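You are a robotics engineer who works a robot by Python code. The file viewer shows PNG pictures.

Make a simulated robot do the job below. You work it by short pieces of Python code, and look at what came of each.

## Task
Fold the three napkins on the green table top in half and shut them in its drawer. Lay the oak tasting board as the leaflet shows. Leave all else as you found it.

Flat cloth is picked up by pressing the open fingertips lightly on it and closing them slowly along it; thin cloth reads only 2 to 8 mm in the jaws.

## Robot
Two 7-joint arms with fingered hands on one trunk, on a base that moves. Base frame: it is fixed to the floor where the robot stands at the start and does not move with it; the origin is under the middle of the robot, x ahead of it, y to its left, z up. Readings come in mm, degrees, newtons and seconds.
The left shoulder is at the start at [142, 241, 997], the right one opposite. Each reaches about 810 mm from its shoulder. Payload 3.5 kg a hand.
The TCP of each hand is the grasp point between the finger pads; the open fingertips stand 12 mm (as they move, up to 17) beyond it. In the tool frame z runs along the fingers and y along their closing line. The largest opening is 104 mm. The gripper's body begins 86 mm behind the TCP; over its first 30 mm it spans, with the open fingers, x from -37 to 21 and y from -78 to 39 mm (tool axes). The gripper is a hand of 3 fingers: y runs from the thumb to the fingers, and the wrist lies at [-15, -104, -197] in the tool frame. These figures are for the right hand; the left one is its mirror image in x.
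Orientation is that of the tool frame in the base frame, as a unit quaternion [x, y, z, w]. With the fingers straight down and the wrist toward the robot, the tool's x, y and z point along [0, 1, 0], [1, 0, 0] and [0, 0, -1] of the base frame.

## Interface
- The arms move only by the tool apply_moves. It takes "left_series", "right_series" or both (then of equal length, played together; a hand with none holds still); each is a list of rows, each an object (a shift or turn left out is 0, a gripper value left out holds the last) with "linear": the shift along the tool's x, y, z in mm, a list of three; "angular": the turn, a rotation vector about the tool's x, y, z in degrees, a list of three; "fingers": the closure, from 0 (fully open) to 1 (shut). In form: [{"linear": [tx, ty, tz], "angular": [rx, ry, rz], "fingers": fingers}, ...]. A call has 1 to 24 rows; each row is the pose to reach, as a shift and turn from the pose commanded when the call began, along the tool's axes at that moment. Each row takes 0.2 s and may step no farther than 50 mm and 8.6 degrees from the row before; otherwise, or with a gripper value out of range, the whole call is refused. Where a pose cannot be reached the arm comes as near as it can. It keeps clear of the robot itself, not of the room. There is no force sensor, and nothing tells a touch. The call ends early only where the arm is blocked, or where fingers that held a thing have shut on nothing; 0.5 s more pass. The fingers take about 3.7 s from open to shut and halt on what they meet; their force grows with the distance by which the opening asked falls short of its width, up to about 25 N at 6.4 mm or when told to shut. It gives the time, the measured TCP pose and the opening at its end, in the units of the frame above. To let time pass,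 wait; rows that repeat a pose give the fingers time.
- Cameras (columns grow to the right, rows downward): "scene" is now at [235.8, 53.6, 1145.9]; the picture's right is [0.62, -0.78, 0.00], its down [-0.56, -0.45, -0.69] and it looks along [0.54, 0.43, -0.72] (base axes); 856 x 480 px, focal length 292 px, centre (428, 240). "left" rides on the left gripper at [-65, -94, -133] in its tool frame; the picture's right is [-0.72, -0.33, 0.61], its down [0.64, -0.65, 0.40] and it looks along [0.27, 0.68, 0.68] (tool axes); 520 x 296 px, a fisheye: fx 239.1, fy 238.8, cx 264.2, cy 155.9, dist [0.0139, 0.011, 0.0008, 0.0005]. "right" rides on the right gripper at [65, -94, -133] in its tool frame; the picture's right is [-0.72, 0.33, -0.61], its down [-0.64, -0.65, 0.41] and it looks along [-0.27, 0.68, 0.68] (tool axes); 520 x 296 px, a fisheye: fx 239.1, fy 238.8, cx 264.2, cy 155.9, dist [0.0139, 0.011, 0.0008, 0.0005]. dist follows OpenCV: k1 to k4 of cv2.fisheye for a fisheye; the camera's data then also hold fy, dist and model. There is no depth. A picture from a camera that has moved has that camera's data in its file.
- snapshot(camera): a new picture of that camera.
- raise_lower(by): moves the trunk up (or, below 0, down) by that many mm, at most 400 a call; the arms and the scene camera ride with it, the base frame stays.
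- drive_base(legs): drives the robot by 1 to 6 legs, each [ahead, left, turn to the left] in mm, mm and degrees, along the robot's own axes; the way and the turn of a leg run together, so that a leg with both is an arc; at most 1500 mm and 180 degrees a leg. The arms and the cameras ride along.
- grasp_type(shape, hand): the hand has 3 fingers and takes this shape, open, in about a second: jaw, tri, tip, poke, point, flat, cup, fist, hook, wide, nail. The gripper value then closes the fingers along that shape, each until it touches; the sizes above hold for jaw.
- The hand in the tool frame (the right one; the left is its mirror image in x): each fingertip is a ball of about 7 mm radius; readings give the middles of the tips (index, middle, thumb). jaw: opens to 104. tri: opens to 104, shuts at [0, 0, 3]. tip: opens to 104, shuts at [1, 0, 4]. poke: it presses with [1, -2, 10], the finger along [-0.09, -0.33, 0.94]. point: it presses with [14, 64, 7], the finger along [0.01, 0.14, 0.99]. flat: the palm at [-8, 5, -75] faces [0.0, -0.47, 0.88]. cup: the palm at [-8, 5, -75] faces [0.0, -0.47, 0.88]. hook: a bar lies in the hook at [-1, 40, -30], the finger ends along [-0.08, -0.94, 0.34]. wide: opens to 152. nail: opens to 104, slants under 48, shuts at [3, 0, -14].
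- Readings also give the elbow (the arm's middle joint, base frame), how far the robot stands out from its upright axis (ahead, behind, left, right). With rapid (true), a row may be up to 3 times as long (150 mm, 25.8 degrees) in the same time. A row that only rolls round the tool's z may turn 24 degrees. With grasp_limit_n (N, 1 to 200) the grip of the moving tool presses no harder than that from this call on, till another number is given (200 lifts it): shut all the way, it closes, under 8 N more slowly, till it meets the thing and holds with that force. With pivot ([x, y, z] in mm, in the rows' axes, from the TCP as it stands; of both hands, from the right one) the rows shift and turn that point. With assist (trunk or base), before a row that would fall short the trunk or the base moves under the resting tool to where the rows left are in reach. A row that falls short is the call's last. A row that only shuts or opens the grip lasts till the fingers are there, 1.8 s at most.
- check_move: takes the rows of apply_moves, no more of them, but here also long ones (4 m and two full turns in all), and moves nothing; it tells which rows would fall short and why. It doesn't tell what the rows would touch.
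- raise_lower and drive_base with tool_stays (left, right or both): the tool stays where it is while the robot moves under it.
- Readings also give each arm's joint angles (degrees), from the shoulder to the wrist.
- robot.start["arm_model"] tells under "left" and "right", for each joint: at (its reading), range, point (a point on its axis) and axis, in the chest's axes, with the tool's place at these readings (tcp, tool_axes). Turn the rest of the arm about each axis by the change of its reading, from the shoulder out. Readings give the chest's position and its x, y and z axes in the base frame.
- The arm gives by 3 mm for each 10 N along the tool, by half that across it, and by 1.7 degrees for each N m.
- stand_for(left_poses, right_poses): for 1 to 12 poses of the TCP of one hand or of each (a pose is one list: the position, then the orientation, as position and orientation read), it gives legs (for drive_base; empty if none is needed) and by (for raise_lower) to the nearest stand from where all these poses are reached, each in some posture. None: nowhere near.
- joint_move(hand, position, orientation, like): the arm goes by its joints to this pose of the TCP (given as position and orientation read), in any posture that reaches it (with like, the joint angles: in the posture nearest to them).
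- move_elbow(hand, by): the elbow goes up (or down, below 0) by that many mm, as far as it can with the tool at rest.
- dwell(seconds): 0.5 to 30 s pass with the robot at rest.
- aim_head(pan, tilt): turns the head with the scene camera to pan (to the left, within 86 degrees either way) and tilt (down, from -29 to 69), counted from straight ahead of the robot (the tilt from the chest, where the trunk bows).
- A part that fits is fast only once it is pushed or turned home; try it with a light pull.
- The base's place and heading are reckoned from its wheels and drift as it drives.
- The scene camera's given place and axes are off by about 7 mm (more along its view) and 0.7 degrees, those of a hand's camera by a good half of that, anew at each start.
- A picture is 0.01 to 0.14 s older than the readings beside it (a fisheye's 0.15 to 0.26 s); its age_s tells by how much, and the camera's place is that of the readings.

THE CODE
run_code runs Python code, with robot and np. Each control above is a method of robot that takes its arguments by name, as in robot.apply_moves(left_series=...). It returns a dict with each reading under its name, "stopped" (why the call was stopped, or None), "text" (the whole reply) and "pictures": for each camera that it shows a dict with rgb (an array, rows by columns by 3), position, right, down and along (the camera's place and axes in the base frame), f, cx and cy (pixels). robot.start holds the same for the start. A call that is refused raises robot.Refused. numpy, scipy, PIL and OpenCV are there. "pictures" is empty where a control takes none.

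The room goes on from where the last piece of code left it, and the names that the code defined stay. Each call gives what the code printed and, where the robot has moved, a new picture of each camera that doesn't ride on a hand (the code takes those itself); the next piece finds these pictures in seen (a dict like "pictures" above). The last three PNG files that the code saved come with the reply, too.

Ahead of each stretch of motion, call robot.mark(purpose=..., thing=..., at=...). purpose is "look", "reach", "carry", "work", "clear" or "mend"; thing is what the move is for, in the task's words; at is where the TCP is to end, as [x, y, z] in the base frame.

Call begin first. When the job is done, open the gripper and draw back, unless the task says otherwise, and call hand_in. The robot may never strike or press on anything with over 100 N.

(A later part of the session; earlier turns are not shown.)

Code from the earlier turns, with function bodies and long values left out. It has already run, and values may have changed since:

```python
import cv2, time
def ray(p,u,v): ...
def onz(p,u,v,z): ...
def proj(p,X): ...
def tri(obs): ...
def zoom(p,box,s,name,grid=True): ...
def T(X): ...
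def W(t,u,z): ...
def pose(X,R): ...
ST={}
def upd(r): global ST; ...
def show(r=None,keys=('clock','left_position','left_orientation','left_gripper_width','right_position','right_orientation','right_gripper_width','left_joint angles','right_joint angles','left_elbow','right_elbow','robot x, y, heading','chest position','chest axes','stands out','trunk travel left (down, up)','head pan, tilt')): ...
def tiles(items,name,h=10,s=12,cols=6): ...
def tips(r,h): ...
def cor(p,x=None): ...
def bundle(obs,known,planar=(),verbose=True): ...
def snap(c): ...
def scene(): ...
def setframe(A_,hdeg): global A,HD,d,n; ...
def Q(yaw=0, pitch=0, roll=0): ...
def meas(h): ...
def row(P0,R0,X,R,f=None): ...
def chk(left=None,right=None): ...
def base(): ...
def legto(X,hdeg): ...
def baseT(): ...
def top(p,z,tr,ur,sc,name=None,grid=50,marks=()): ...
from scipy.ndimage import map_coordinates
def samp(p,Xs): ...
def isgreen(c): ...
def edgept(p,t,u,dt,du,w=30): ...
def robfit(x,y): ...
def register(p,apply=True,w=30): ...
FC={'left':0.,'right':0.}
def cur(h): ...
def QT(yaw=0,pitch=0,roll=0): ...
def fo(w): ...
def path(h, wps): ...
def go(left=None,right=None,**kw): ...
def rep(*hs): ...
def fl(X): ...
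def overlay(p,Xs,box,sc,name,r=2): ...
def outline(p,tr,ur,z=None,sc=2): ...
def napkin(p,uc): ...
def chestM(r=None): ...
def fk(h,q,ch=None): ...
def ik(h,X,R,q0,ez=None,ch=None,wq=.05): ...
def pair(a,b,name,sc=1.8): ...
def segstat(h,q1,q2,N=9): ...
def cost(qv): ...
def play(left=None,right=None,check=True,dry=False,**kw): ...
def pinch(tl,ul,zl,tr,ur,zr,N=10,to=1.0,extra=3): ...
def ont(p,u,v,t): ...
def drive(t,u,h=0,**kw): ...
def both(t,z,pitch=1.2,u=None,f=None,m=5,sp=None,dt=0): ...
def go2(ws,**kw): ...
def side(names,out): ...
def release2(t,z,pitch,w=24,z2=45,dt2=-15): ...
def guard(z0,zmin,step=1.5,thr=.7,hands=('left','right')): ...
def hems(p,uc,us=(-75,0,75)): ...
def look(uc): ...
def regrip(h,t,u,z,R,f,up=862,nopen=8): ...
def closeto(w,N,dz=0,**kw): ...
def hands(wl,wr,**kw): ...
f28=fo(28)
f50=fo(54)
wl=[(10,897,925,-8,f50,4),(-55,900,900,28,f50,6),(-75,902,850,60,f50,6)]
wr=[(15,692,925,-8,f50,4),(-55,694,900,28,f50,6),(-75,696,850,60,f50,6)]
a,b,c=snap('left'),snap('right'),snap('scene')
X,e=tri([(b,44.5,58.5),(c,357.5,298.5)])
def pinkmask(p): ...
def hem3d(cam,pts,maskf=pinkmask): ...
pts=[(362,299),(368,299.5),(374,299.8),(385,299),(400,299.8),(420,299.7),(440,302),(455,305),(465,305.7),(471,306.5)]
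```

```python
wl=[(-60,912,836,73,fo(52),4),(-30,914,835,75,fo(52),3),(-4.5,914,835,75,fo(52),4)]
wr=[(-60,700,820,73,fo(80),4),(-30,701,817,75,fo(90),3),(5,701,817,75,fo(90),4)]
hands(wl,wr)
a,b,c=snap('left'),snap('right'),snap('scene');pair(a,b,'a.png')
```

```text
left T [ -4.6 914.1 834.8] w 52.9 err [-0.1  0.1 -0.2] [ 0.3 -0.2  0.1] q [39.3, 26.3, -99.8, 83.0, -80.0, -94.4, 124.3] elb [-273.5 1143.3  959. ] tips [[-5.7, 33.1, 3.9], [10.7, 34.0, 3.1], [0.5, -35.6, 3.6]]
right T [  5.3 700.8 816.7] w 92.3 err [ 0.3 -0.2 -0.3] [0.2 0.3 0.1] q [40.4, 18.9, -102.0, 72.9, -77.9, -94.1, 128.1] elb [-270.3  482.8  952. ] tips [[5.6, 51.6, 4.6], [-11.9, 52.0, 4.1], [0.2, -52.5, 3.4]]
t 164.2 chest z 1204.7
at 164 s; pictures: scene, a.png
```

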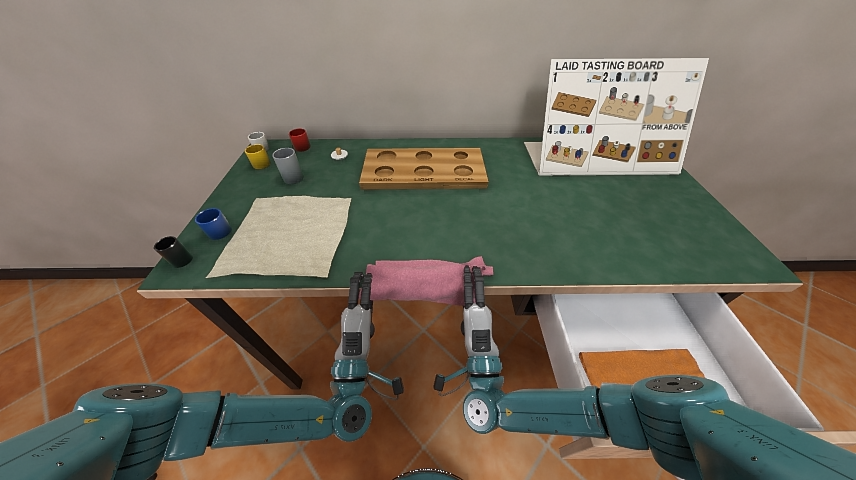

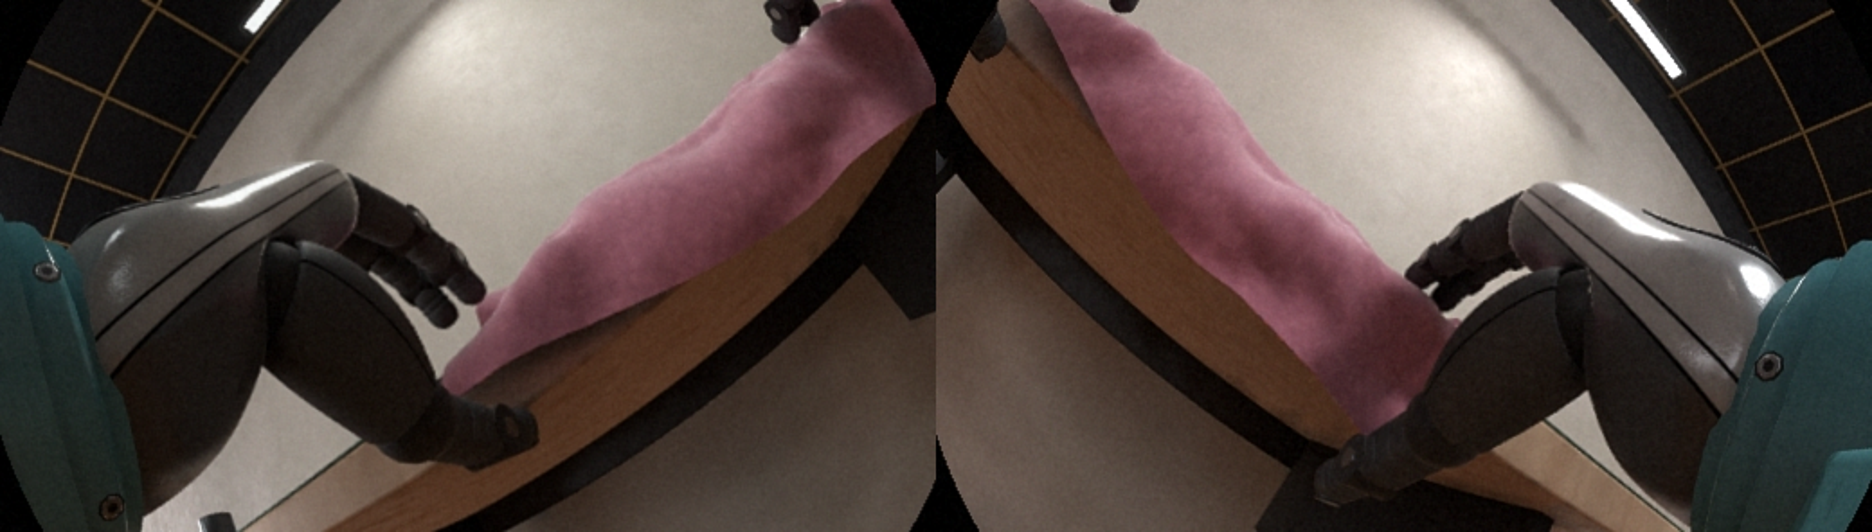

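```python
wl=[(-7,914,836,75,fo(44),4),(-10,914,837,75,fo(30),5),(-11,914,838,75,fo(20),5)]
wr=[(-2,701,831,75,fo(72),4),(-22,701,839,75,fo(48),5),(-41,701,838,75,fo(22),5)]
hands(wl,wr)
a,b,c=snap('left'),snap('right'),snap('scene');pair(a,b,'a.png');zoom(c,(340,230,510,350),9,'b.png')
```

```text
left T [-10.3 914.1 837.9] w 20.2 err [ 0.7  0.1 -0.1] [ 0.3 -0.1  0.1] q [39.0, 26.9, -99.9, 84.6, -80.5, -94.9, 123.2] elb [-274.4 1146.8  960. ] tips [[-5.9, 9.2, 0.7], [11.8, 15.0, 2.0], [-0.8, -4.2, -2.0]]
right T [-40.6 700.7 837.9] w 23.0 err [ 0.4 -0.3 -0.1] [0.2 0.1 0. ] q [38.0, 23.7, -103.0, 85.9, -81.5, -98.0, 119.8] elb [-285.4  458.4  952. ] tips [[6.3, 16.2, 3.6], [-11.0, 17.9, 2.8], [0.0, -16.0, 1.8]]
t 167.5 chest z 1204.7
at 168 s; pictures: scene, a.png, b.png
```

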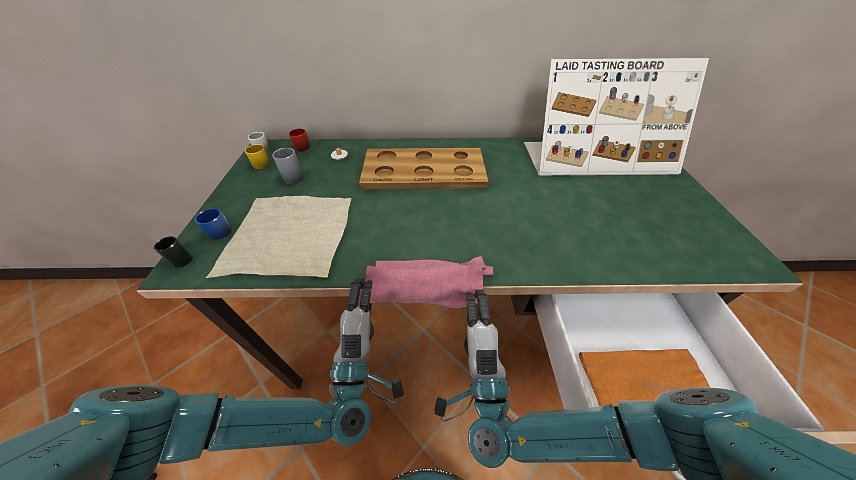

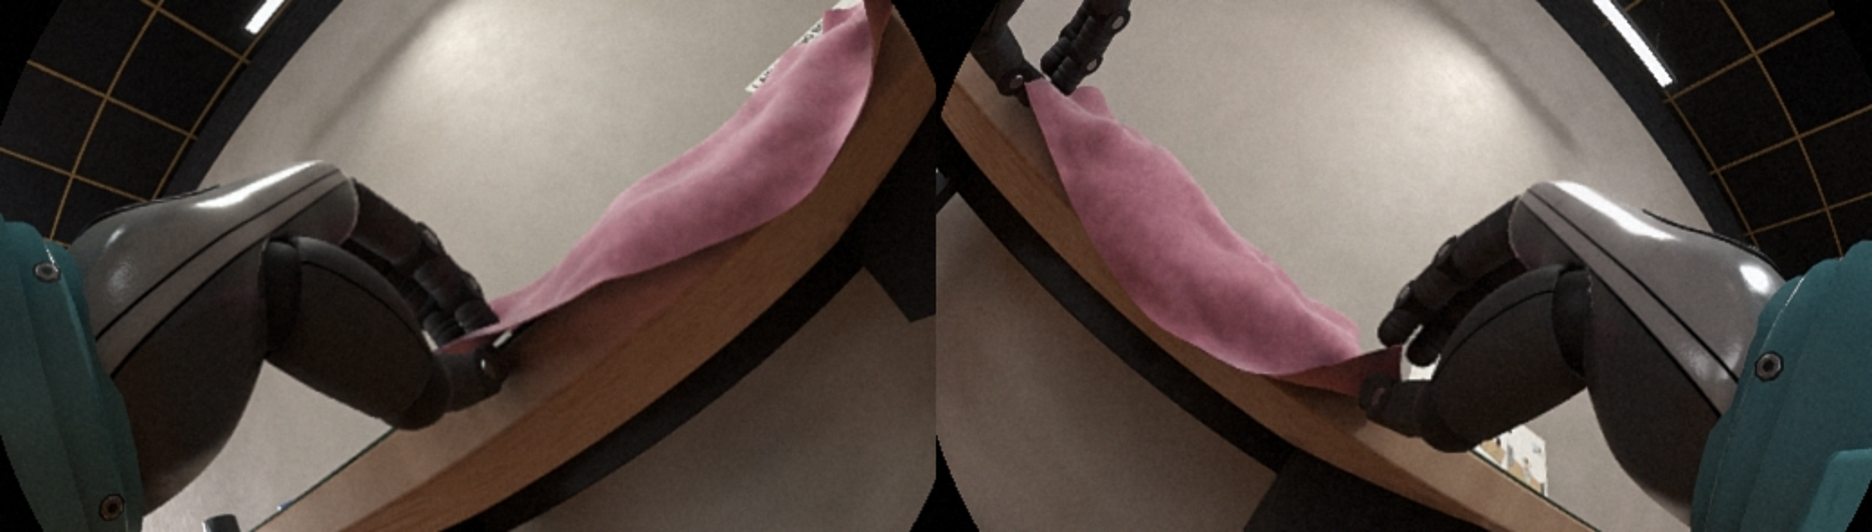

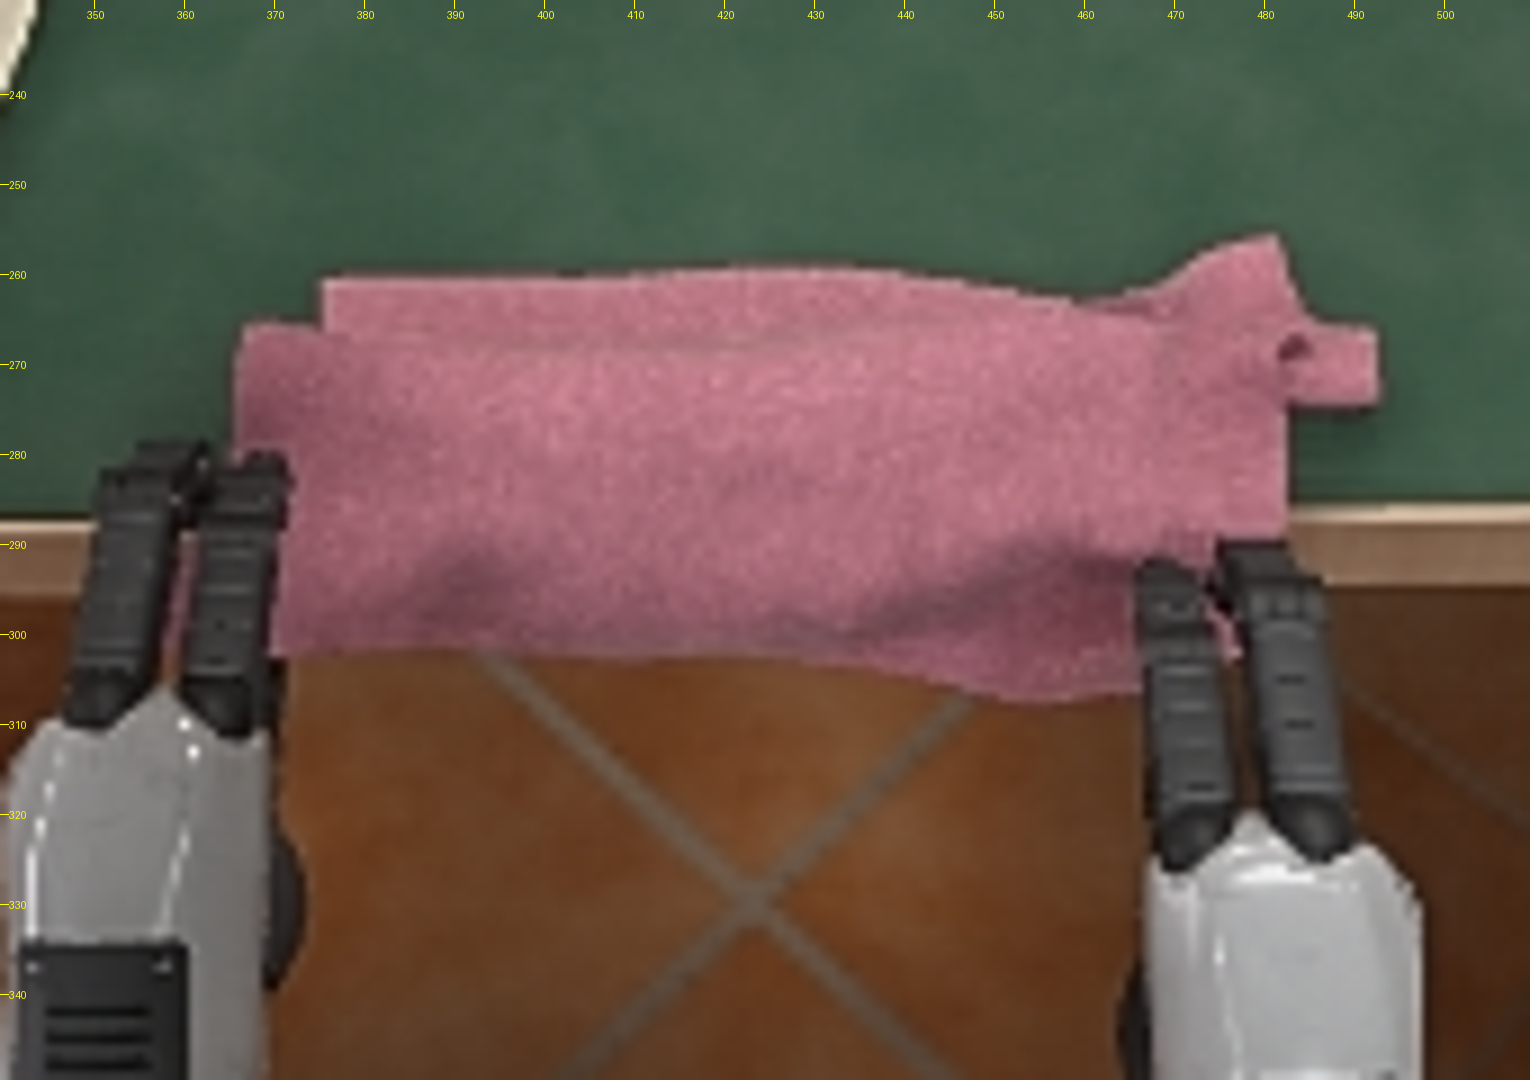

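```python
zoom(a,(220,140,340,260),7,'t1.png');zoom(b,(190,140,310,260),7,'t2.png');side(['t1.png','t2.png'],'a.png')
X,e=tri([(b,258.5,191.5),(c,477,302.5)]);print(T(X),e)
print([T(x) for x in tips(ST,'right')])
```

```text
[-41.4 696.7 845.3] [array([6.5, 4.1]), array([-2.8, -0.9])]
[array([-32.9, 706.9, 852.6]), array([-33.2, 689.6, 854.4]), array([-43.1, 700.7, 822. ])]
at 168 s; pictures: a.png
```

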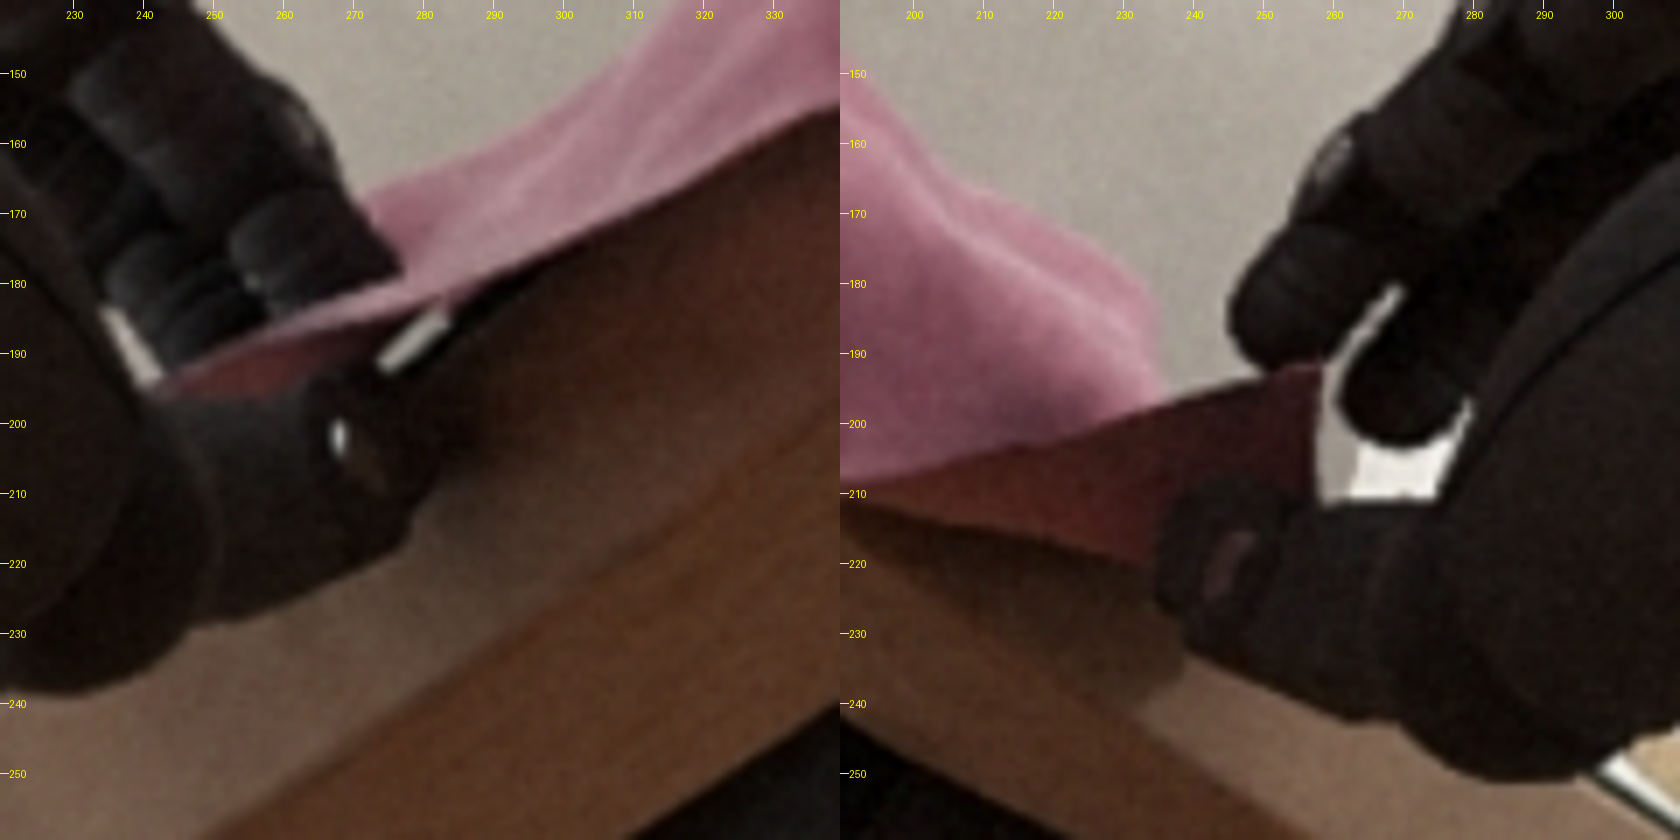

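```python
hands([(-11,914,838,75,1.0,4)],[(-34,714,836,75,fo(18),4)],grasp_limit_n=10,check=False)
a,b,c=snap('left'),snap('right'),snap('scene')
zoom(a,(220,140,340,260),7,'t1.png');zoom(b,(190,140,310,260),7,'t2.png');side(['t1.png','t2.png'],'a.png');zoom(c,(340,230,510,350),9,'b.png')
```

```text
left T [-12.  913.9 839.6] w 0.0 err [-1.  -0.1  1.6] [ 0.1 -0.2  0. ] q [38.9, 27.0, -100.0, 85.0, -80.7, -95.1, 123.0] elb [-275.3 1147.1  960. ] tips [[-6.3, 7.6, 5.1], [11.1, 7.6, 5.3], [0.2, -8.7, 4.3]]
right T [-34.5 713.4 836.4] w 18.4 err [-0.5 -0.6  0.4] [0.2 0.3 0.1] q [38.0, 21.2, -102.2, 83.3, -81.0, -97.2, 119.8] elb [-282.9  471.3  949. ] tips [[6.8, 15.7, 2.9], [-11.0, 16.2, 4.4], [-0.3, -16.9, 3.2]]
t 169.3 chest z 1204.8
at 170 s; pictures: scene, a.png, b.png
```

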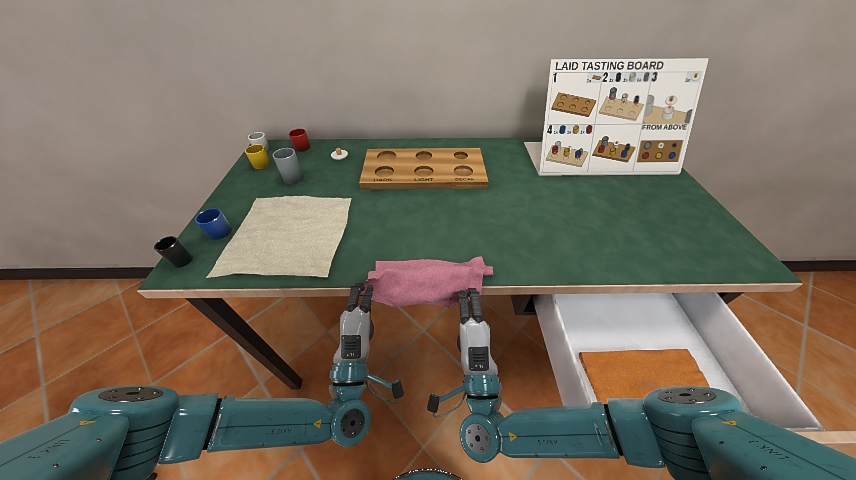

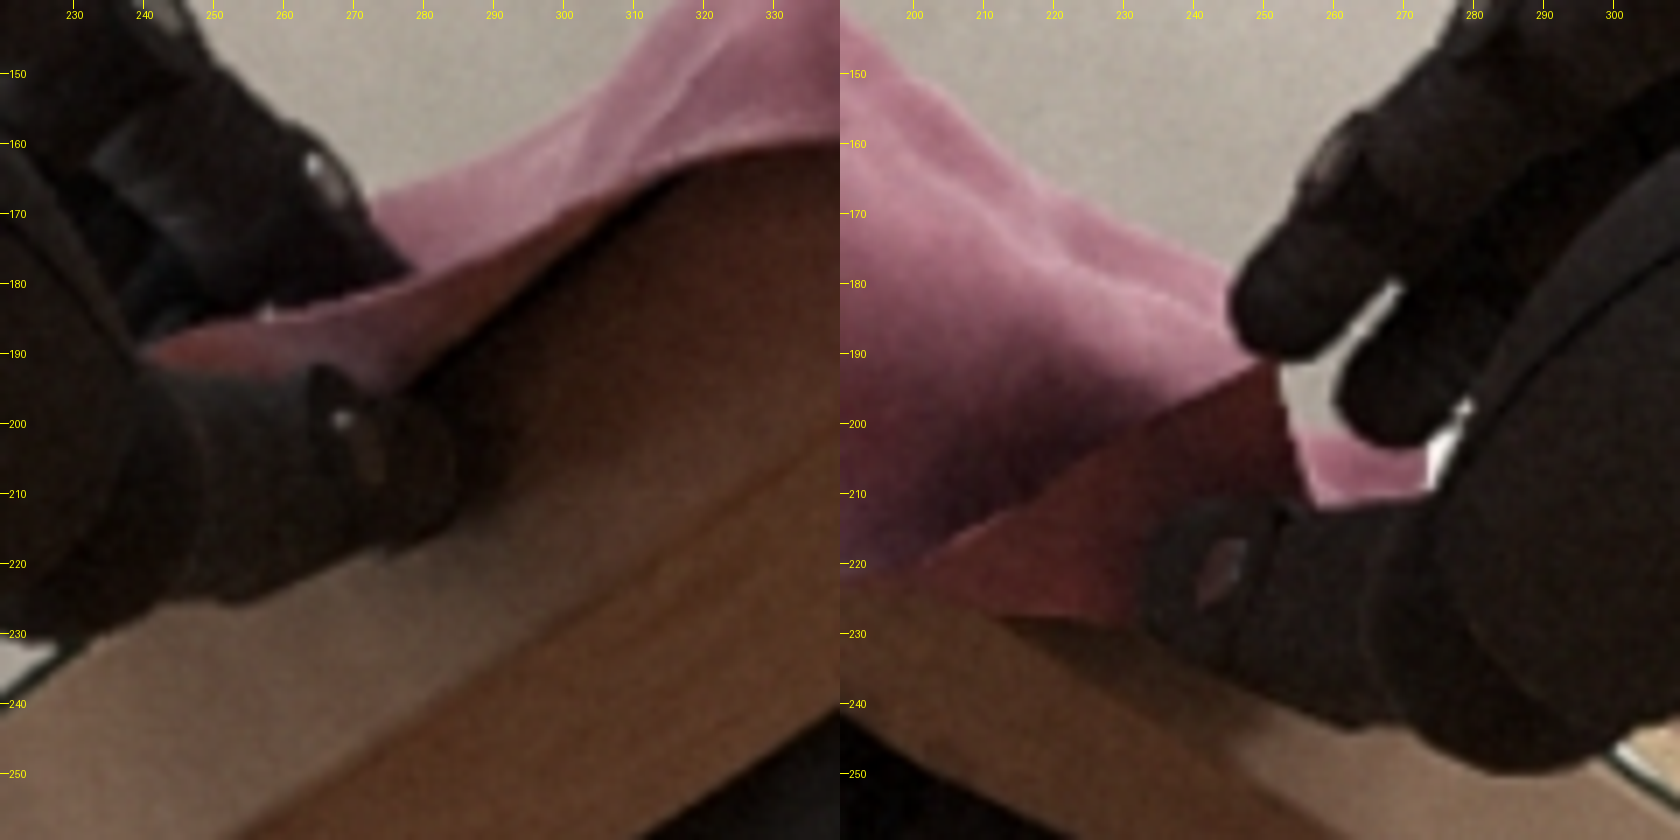

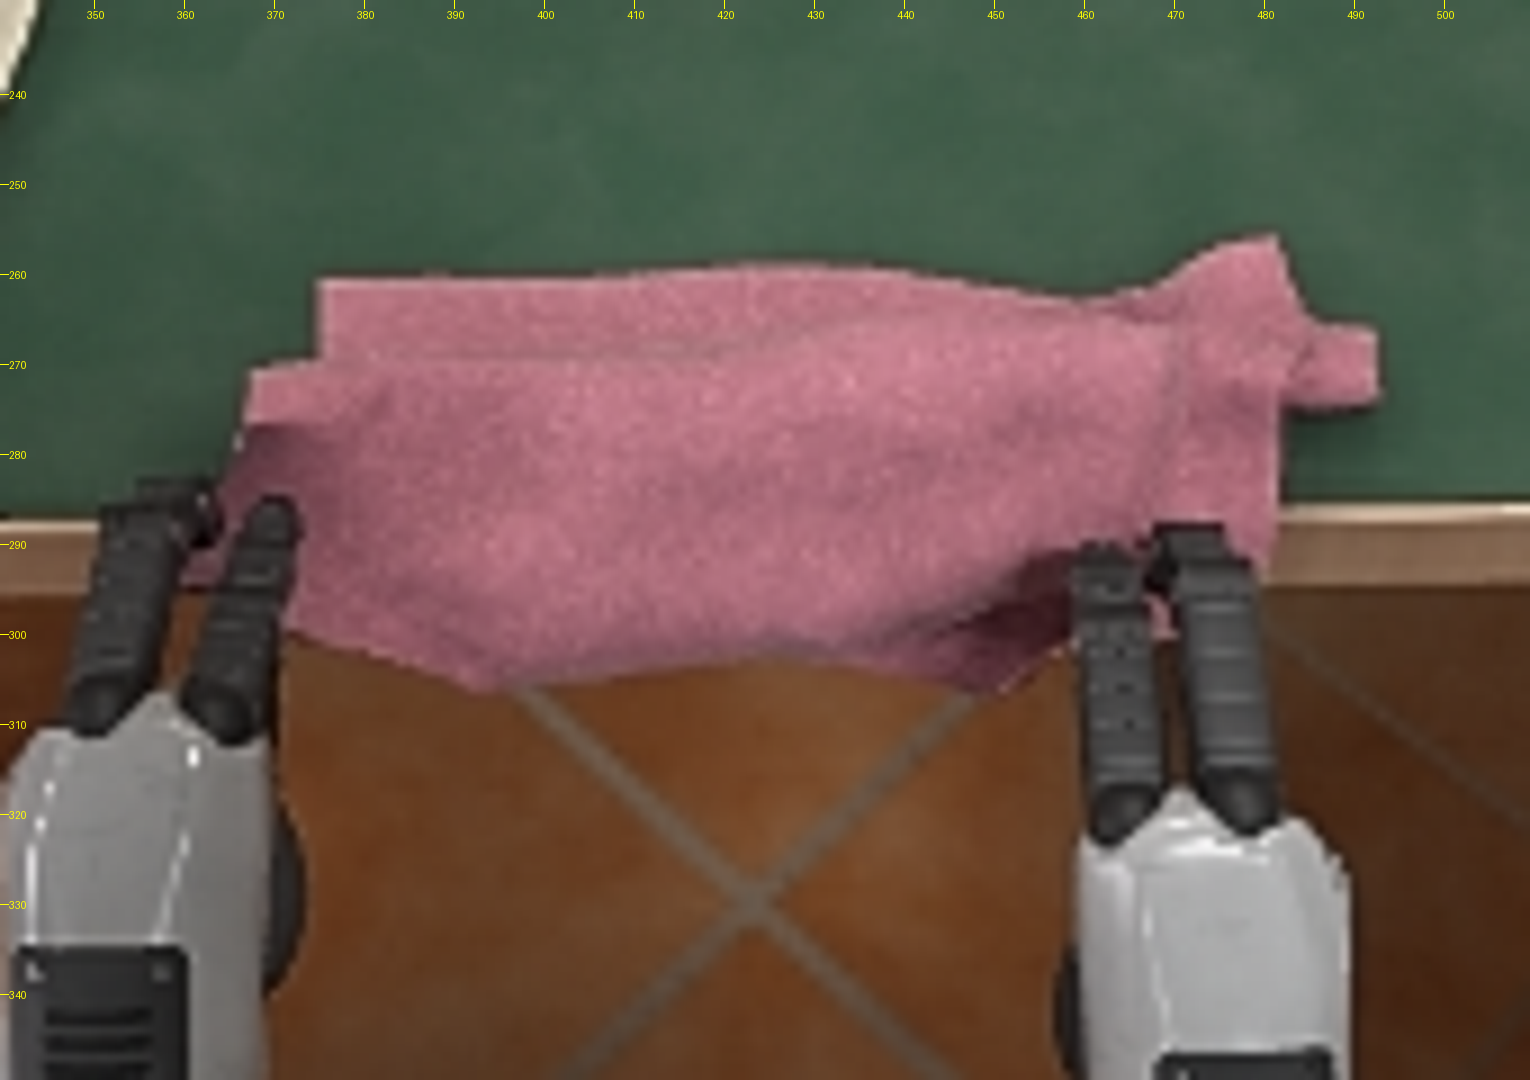

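```python
hands(None,[(-31,715,836,75,1.0,4)],check=False)
play(right=[(*cur('right'),1.0)],check=False)
b=snap('right');zoom(b,(190,140,310,260),7,'b.png')
robot.mark(purpose="mend",thing="the pink napkin: lift it by two corners to hang flat",at=fl(W(0,800,1130)))
hands([(-20,912,848,73,1,3),(-22,909,885,66,1,4)],[(-34,712,848,73,1,3),(-26,700,885,66,1,4)])
a,b,c=snap('left'),snap('right'),snap('scene');pair(a,b,'a.png')
```

```text
right T [-31.9 715.3 836.2] w 0.0 err [-0.9  0.3  0.2] [0.2 0.3 0.1] q [39.1, 20.6, -103.5, 82.6, -79.8, -97.9, 120.3] elb [-278.7  474.1  951. ] tips [[6.0, 6.8, 3.8], [-10.6, 4.0, 4.0], [0.1, -4.4, 3.4]]
t 173.1 chest z 1205.2
right T [-31.8 715.2 836.2] w 0.0 err [-0.8  0.2  0.2] [0.2 0.3 0.1] q [39.1, 20.6, -103.5, 82.6, -79.8, -97.9, 120.3] elb [-278.7  474.1  951. ] tips [[6.0, 6.8, 3.8], [-10.6, 4.0, 4.0], [0.1, -4.4, 3.4]]
t 173.4 chest z 1205.2
left T [-21.4 909.4 885.5] w 0.0 err [0.6 0.4 0.5] [-0.1 -0.1  0.2] q [42.2, 34.0, -98.4, 106.9, -71.6, -91.8, 108.4] elb [-269.9 1180.2  981. ] tips [[-5.4, 1.7, 4.0], [10.9, 1.9, 4.1], [1.0, -7.2, 3.8]]
right T [-25.8 699.6 884.7] w 0.0 err [ 0.2 -0.4 -0.3] [-0.4  0.1  0.1] q [43.1, 30.2, -100.0, 105.1, -71.1, -92.6, 107.8] elb [-270.2  426.5  976. ] tips [[6.0, 6.8, 3.8], [-10.6, 4.0, 4.0], [0.1, -4.4, 3.4]]
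t 175.3 chest z 1204.7
at 176 s; pictures: scene, b.png, a.png
```

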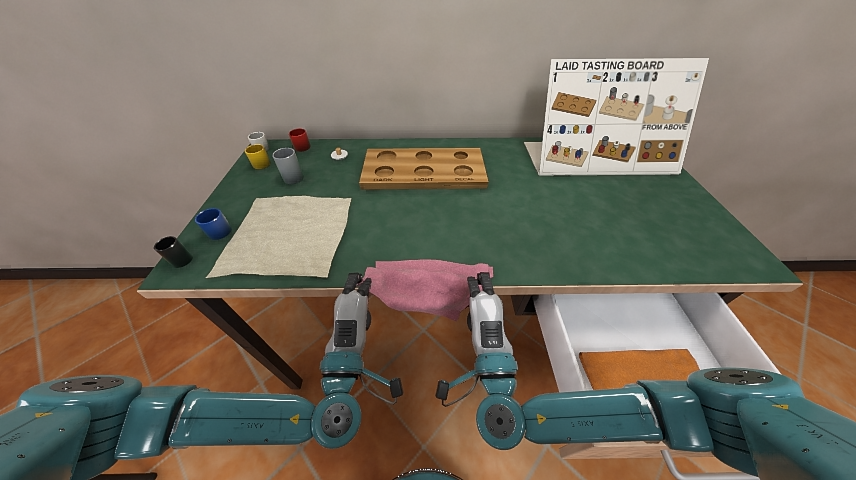

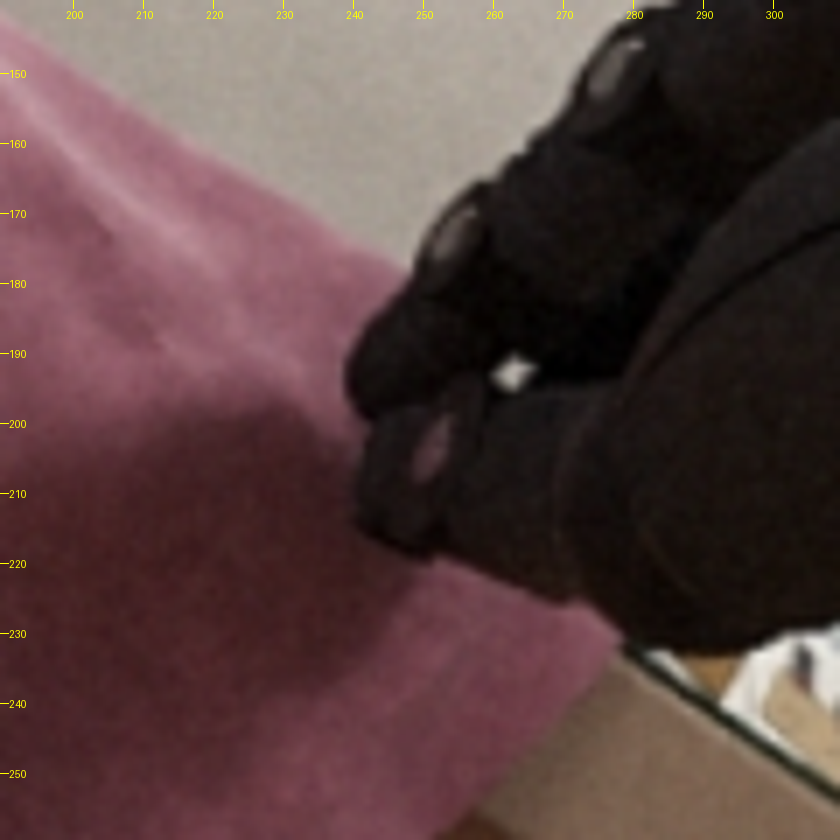

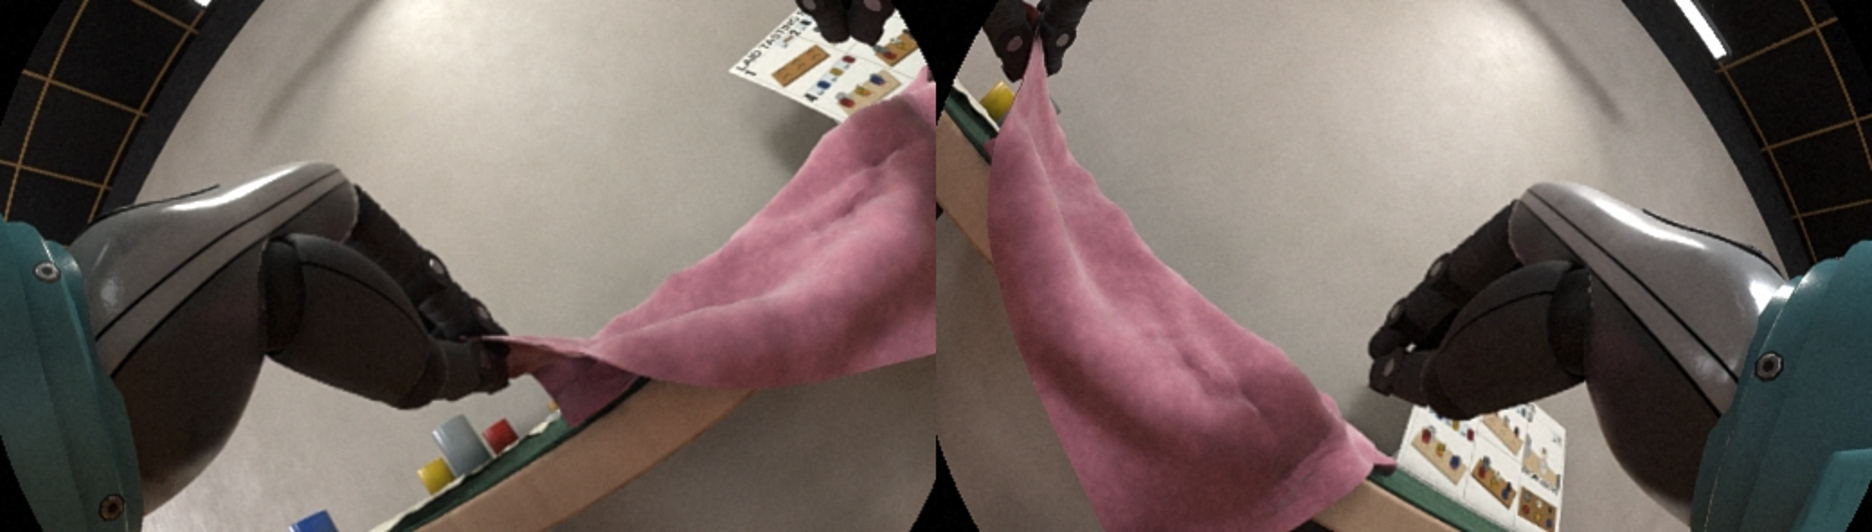

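```python
FC['right']=1.0
hands(None,[(-60,705,875,68,fo(20),3),(-90,715,835,75,fo(60),7)])
a,b,c=snap('left'),snap('right'),snap('scene');pair(a,b,'a.png');zoom(c,(340,230,510,350),9,'b.png')
```

```text
right T [-89.6 715.2 835. ] w 57.8 err [0.4 0.2 0. ] [0.1 0.2 0.1] q [30.8, 22.9, -101.1, 88.2, -88.6, -99.8, 115.4] elb [-316.6  463.2  936. ] tips [[5.7, 37.0, 3.7], [-12.0, 36.9, 4.5], [-0.3, -39.0, 2.9]]
t 178.4 chest z 1205.3
at 178 s; pictures: scene, a.png, b.png
```

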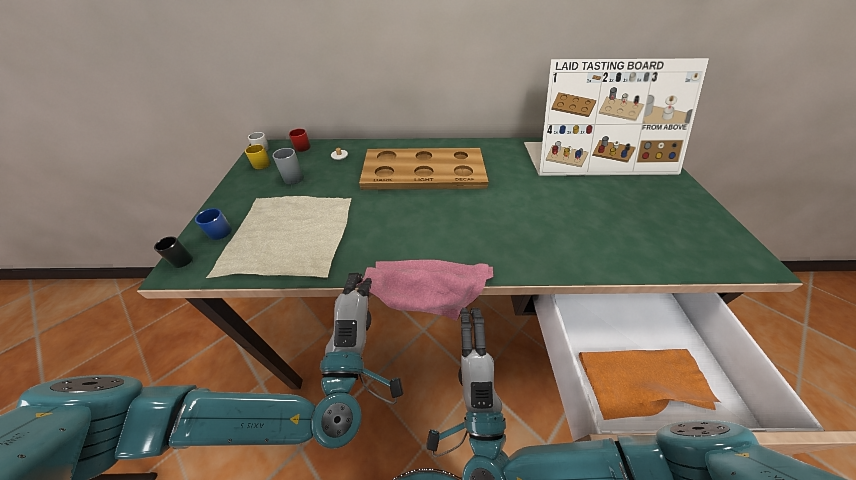

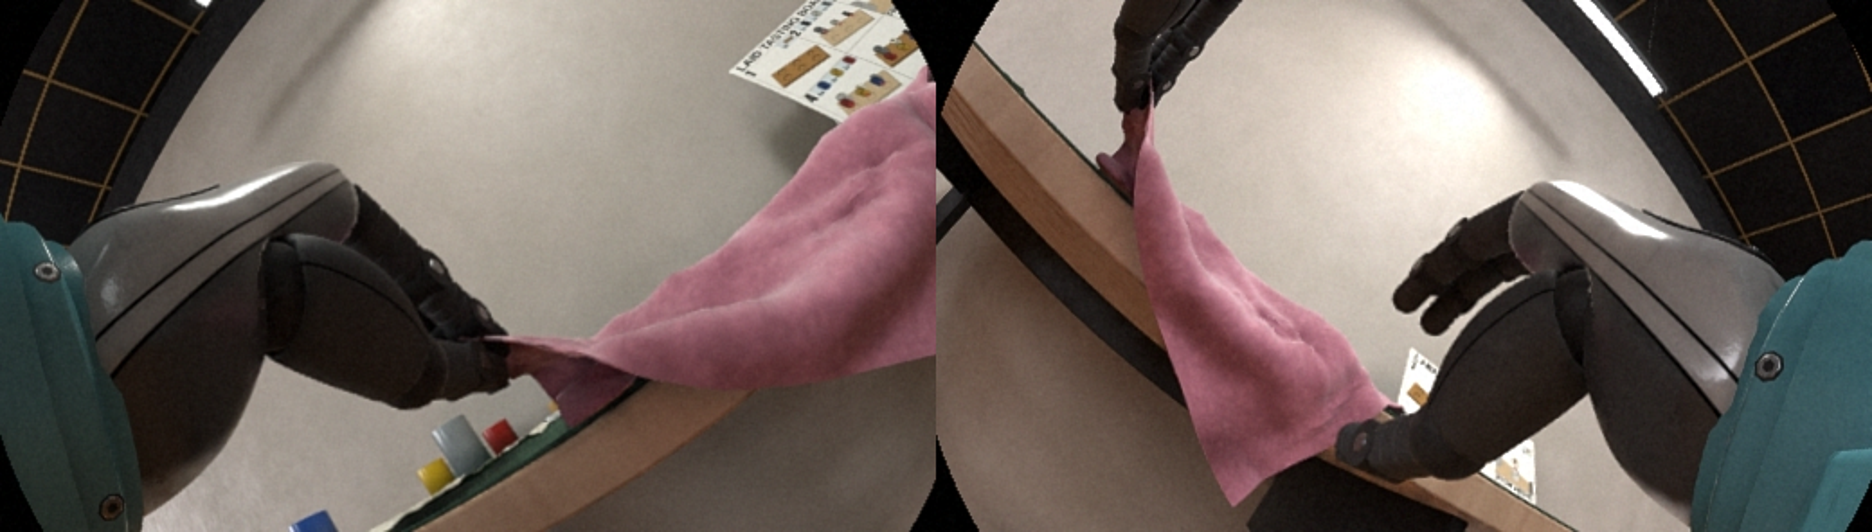

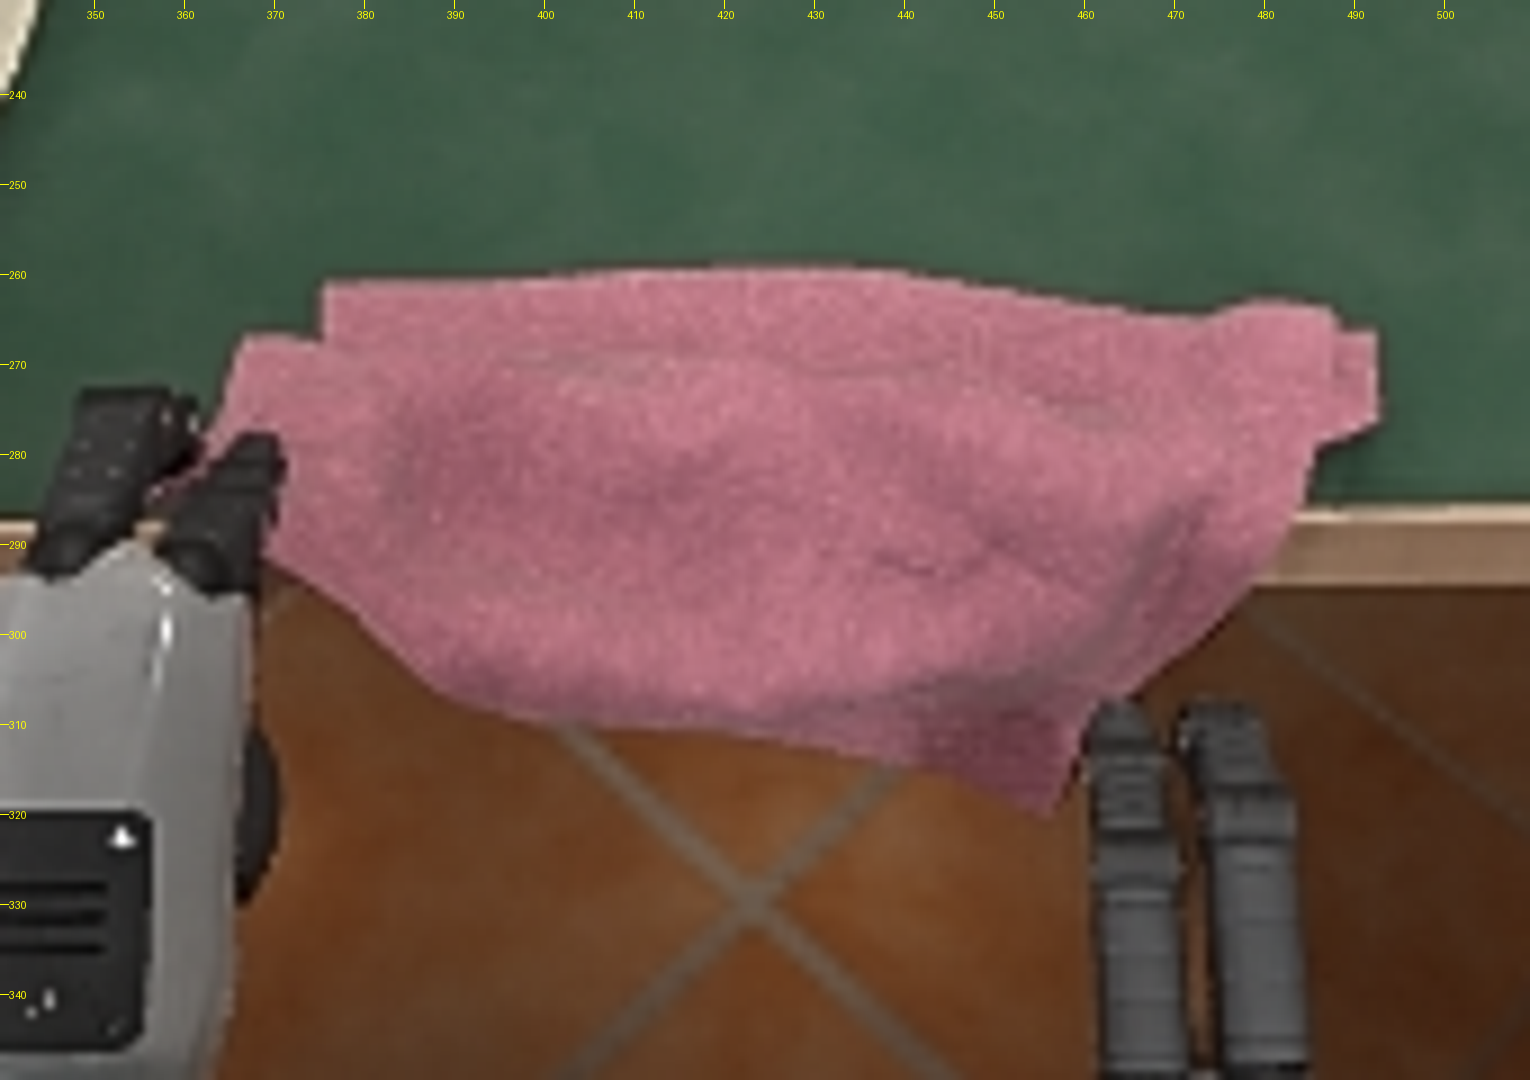

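```python
a=snap('left'); b=snap('right'); c=snap('scene')
from PIL import Image
Image.fromarray(c['rgb']).resize((1712,960),Image.LANCZOS).save('c.png')
pair(a,b,'ab.png')
rep()
```

```text
left T [-21.5 909.2 885.3] w 0.0 err [0.5 0.2 0.3] [-0.2 -0.   0.2] q [42.1, 33.9, -98.5, 106.6, -71.7, -91.9, 108.6] elb [-269.9 1180.2  982. ] tips [[-5.4, 1.7, 4.0], [10.9, 1.9, 4.1], [1.0, -7.2, 3.8]]
right T [-89.6 715.2 835. ] w 57.8 err [0.4 0.2 0. ] [0.1 0.2 0.1] q [30.8, 22.9, -101.1, 88.2, -88.6, -99.8, 115.4] elb [-316.6  463.2  936. ] tips [[5.7, 37.0, 3.7], [-12.0, 36.9, 4.5], [-0.3, -39.0, 2.9]]
t 178.4 chest z 1205.3
at 178 s; pictures: c.png, ab.png
```

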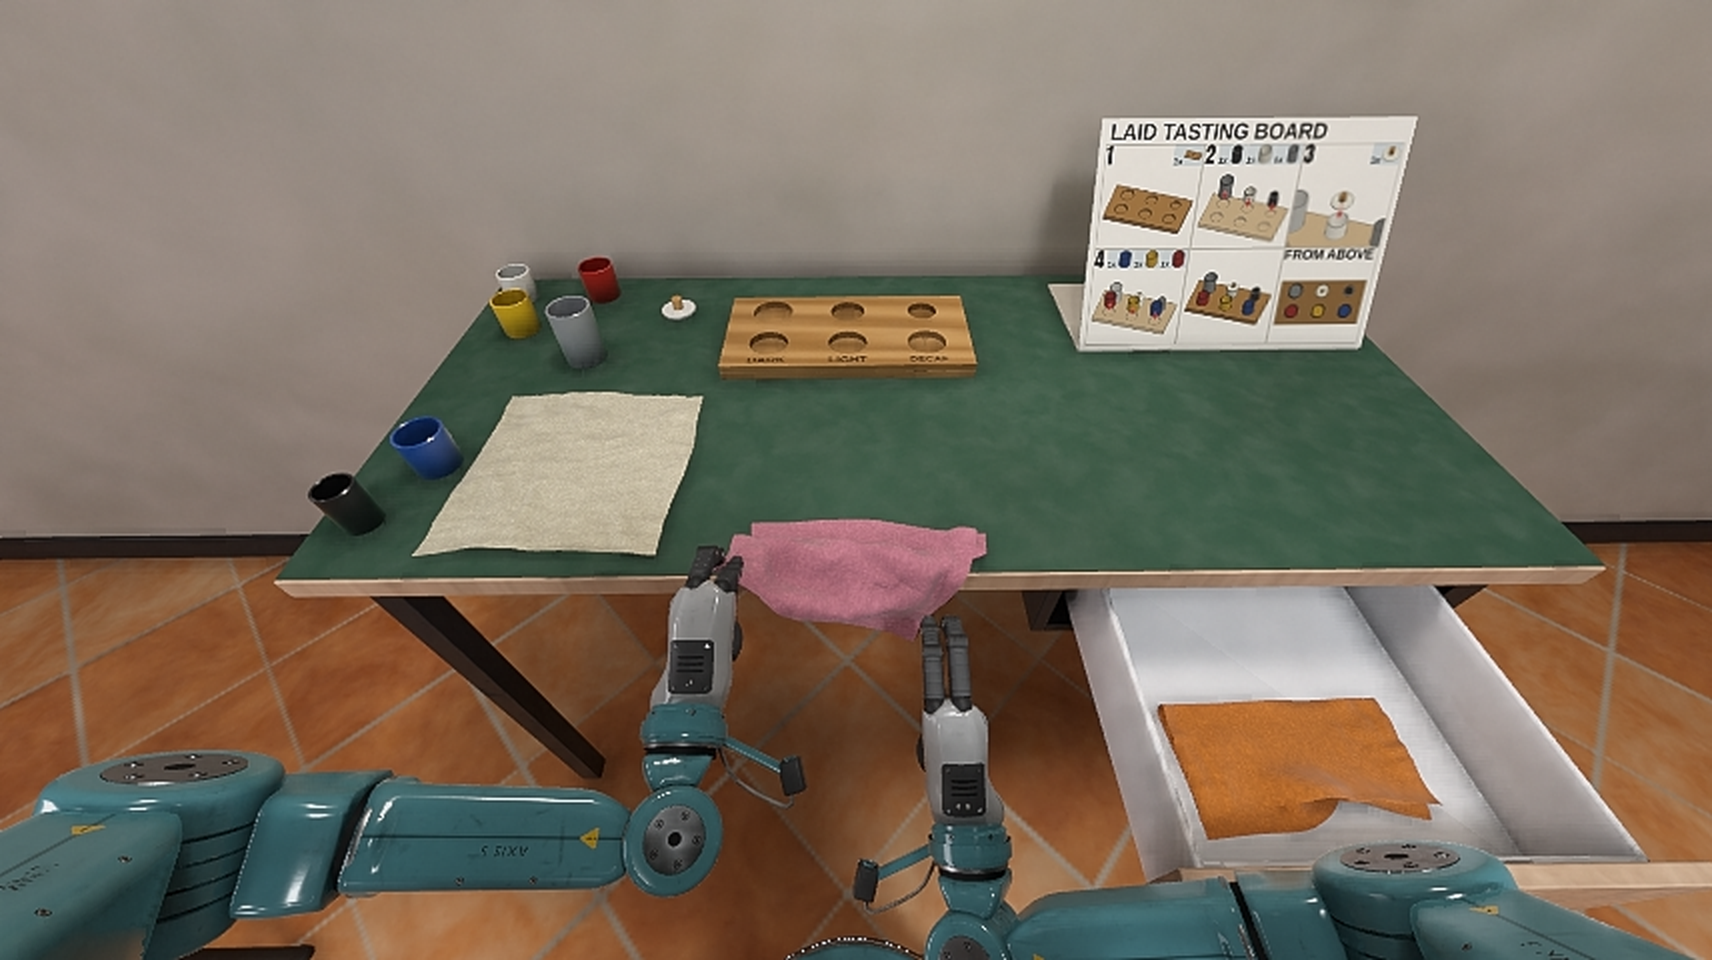

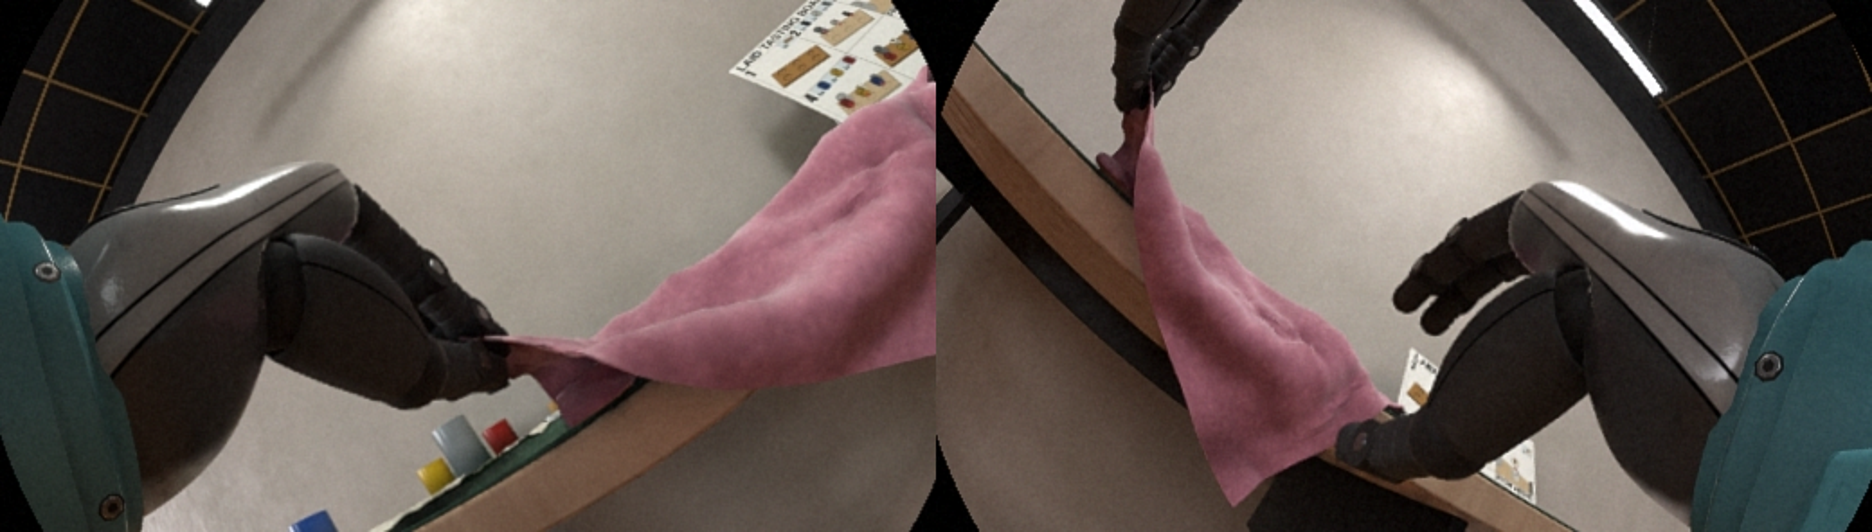

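```python
zoom(c,(340,245,520,345),8,'c.png')
zoom(b,(80,30,280,296),4,'b.png')
X,e=tri([(c,457,320),(b,164,281)]);print(T(X),e)
print(T(b['position']),T(a['position']),T(c['position']))
```

```text
[-28.  723.1 742.2] [array([-0.5, -0.1]), array([1.1, 0.7])]
[-245.4  778.   779.1] [-175.2  847.3  848.4] [-338.4  791.8 1357.5]
at 178 s; pictures: c.png, b.png
```

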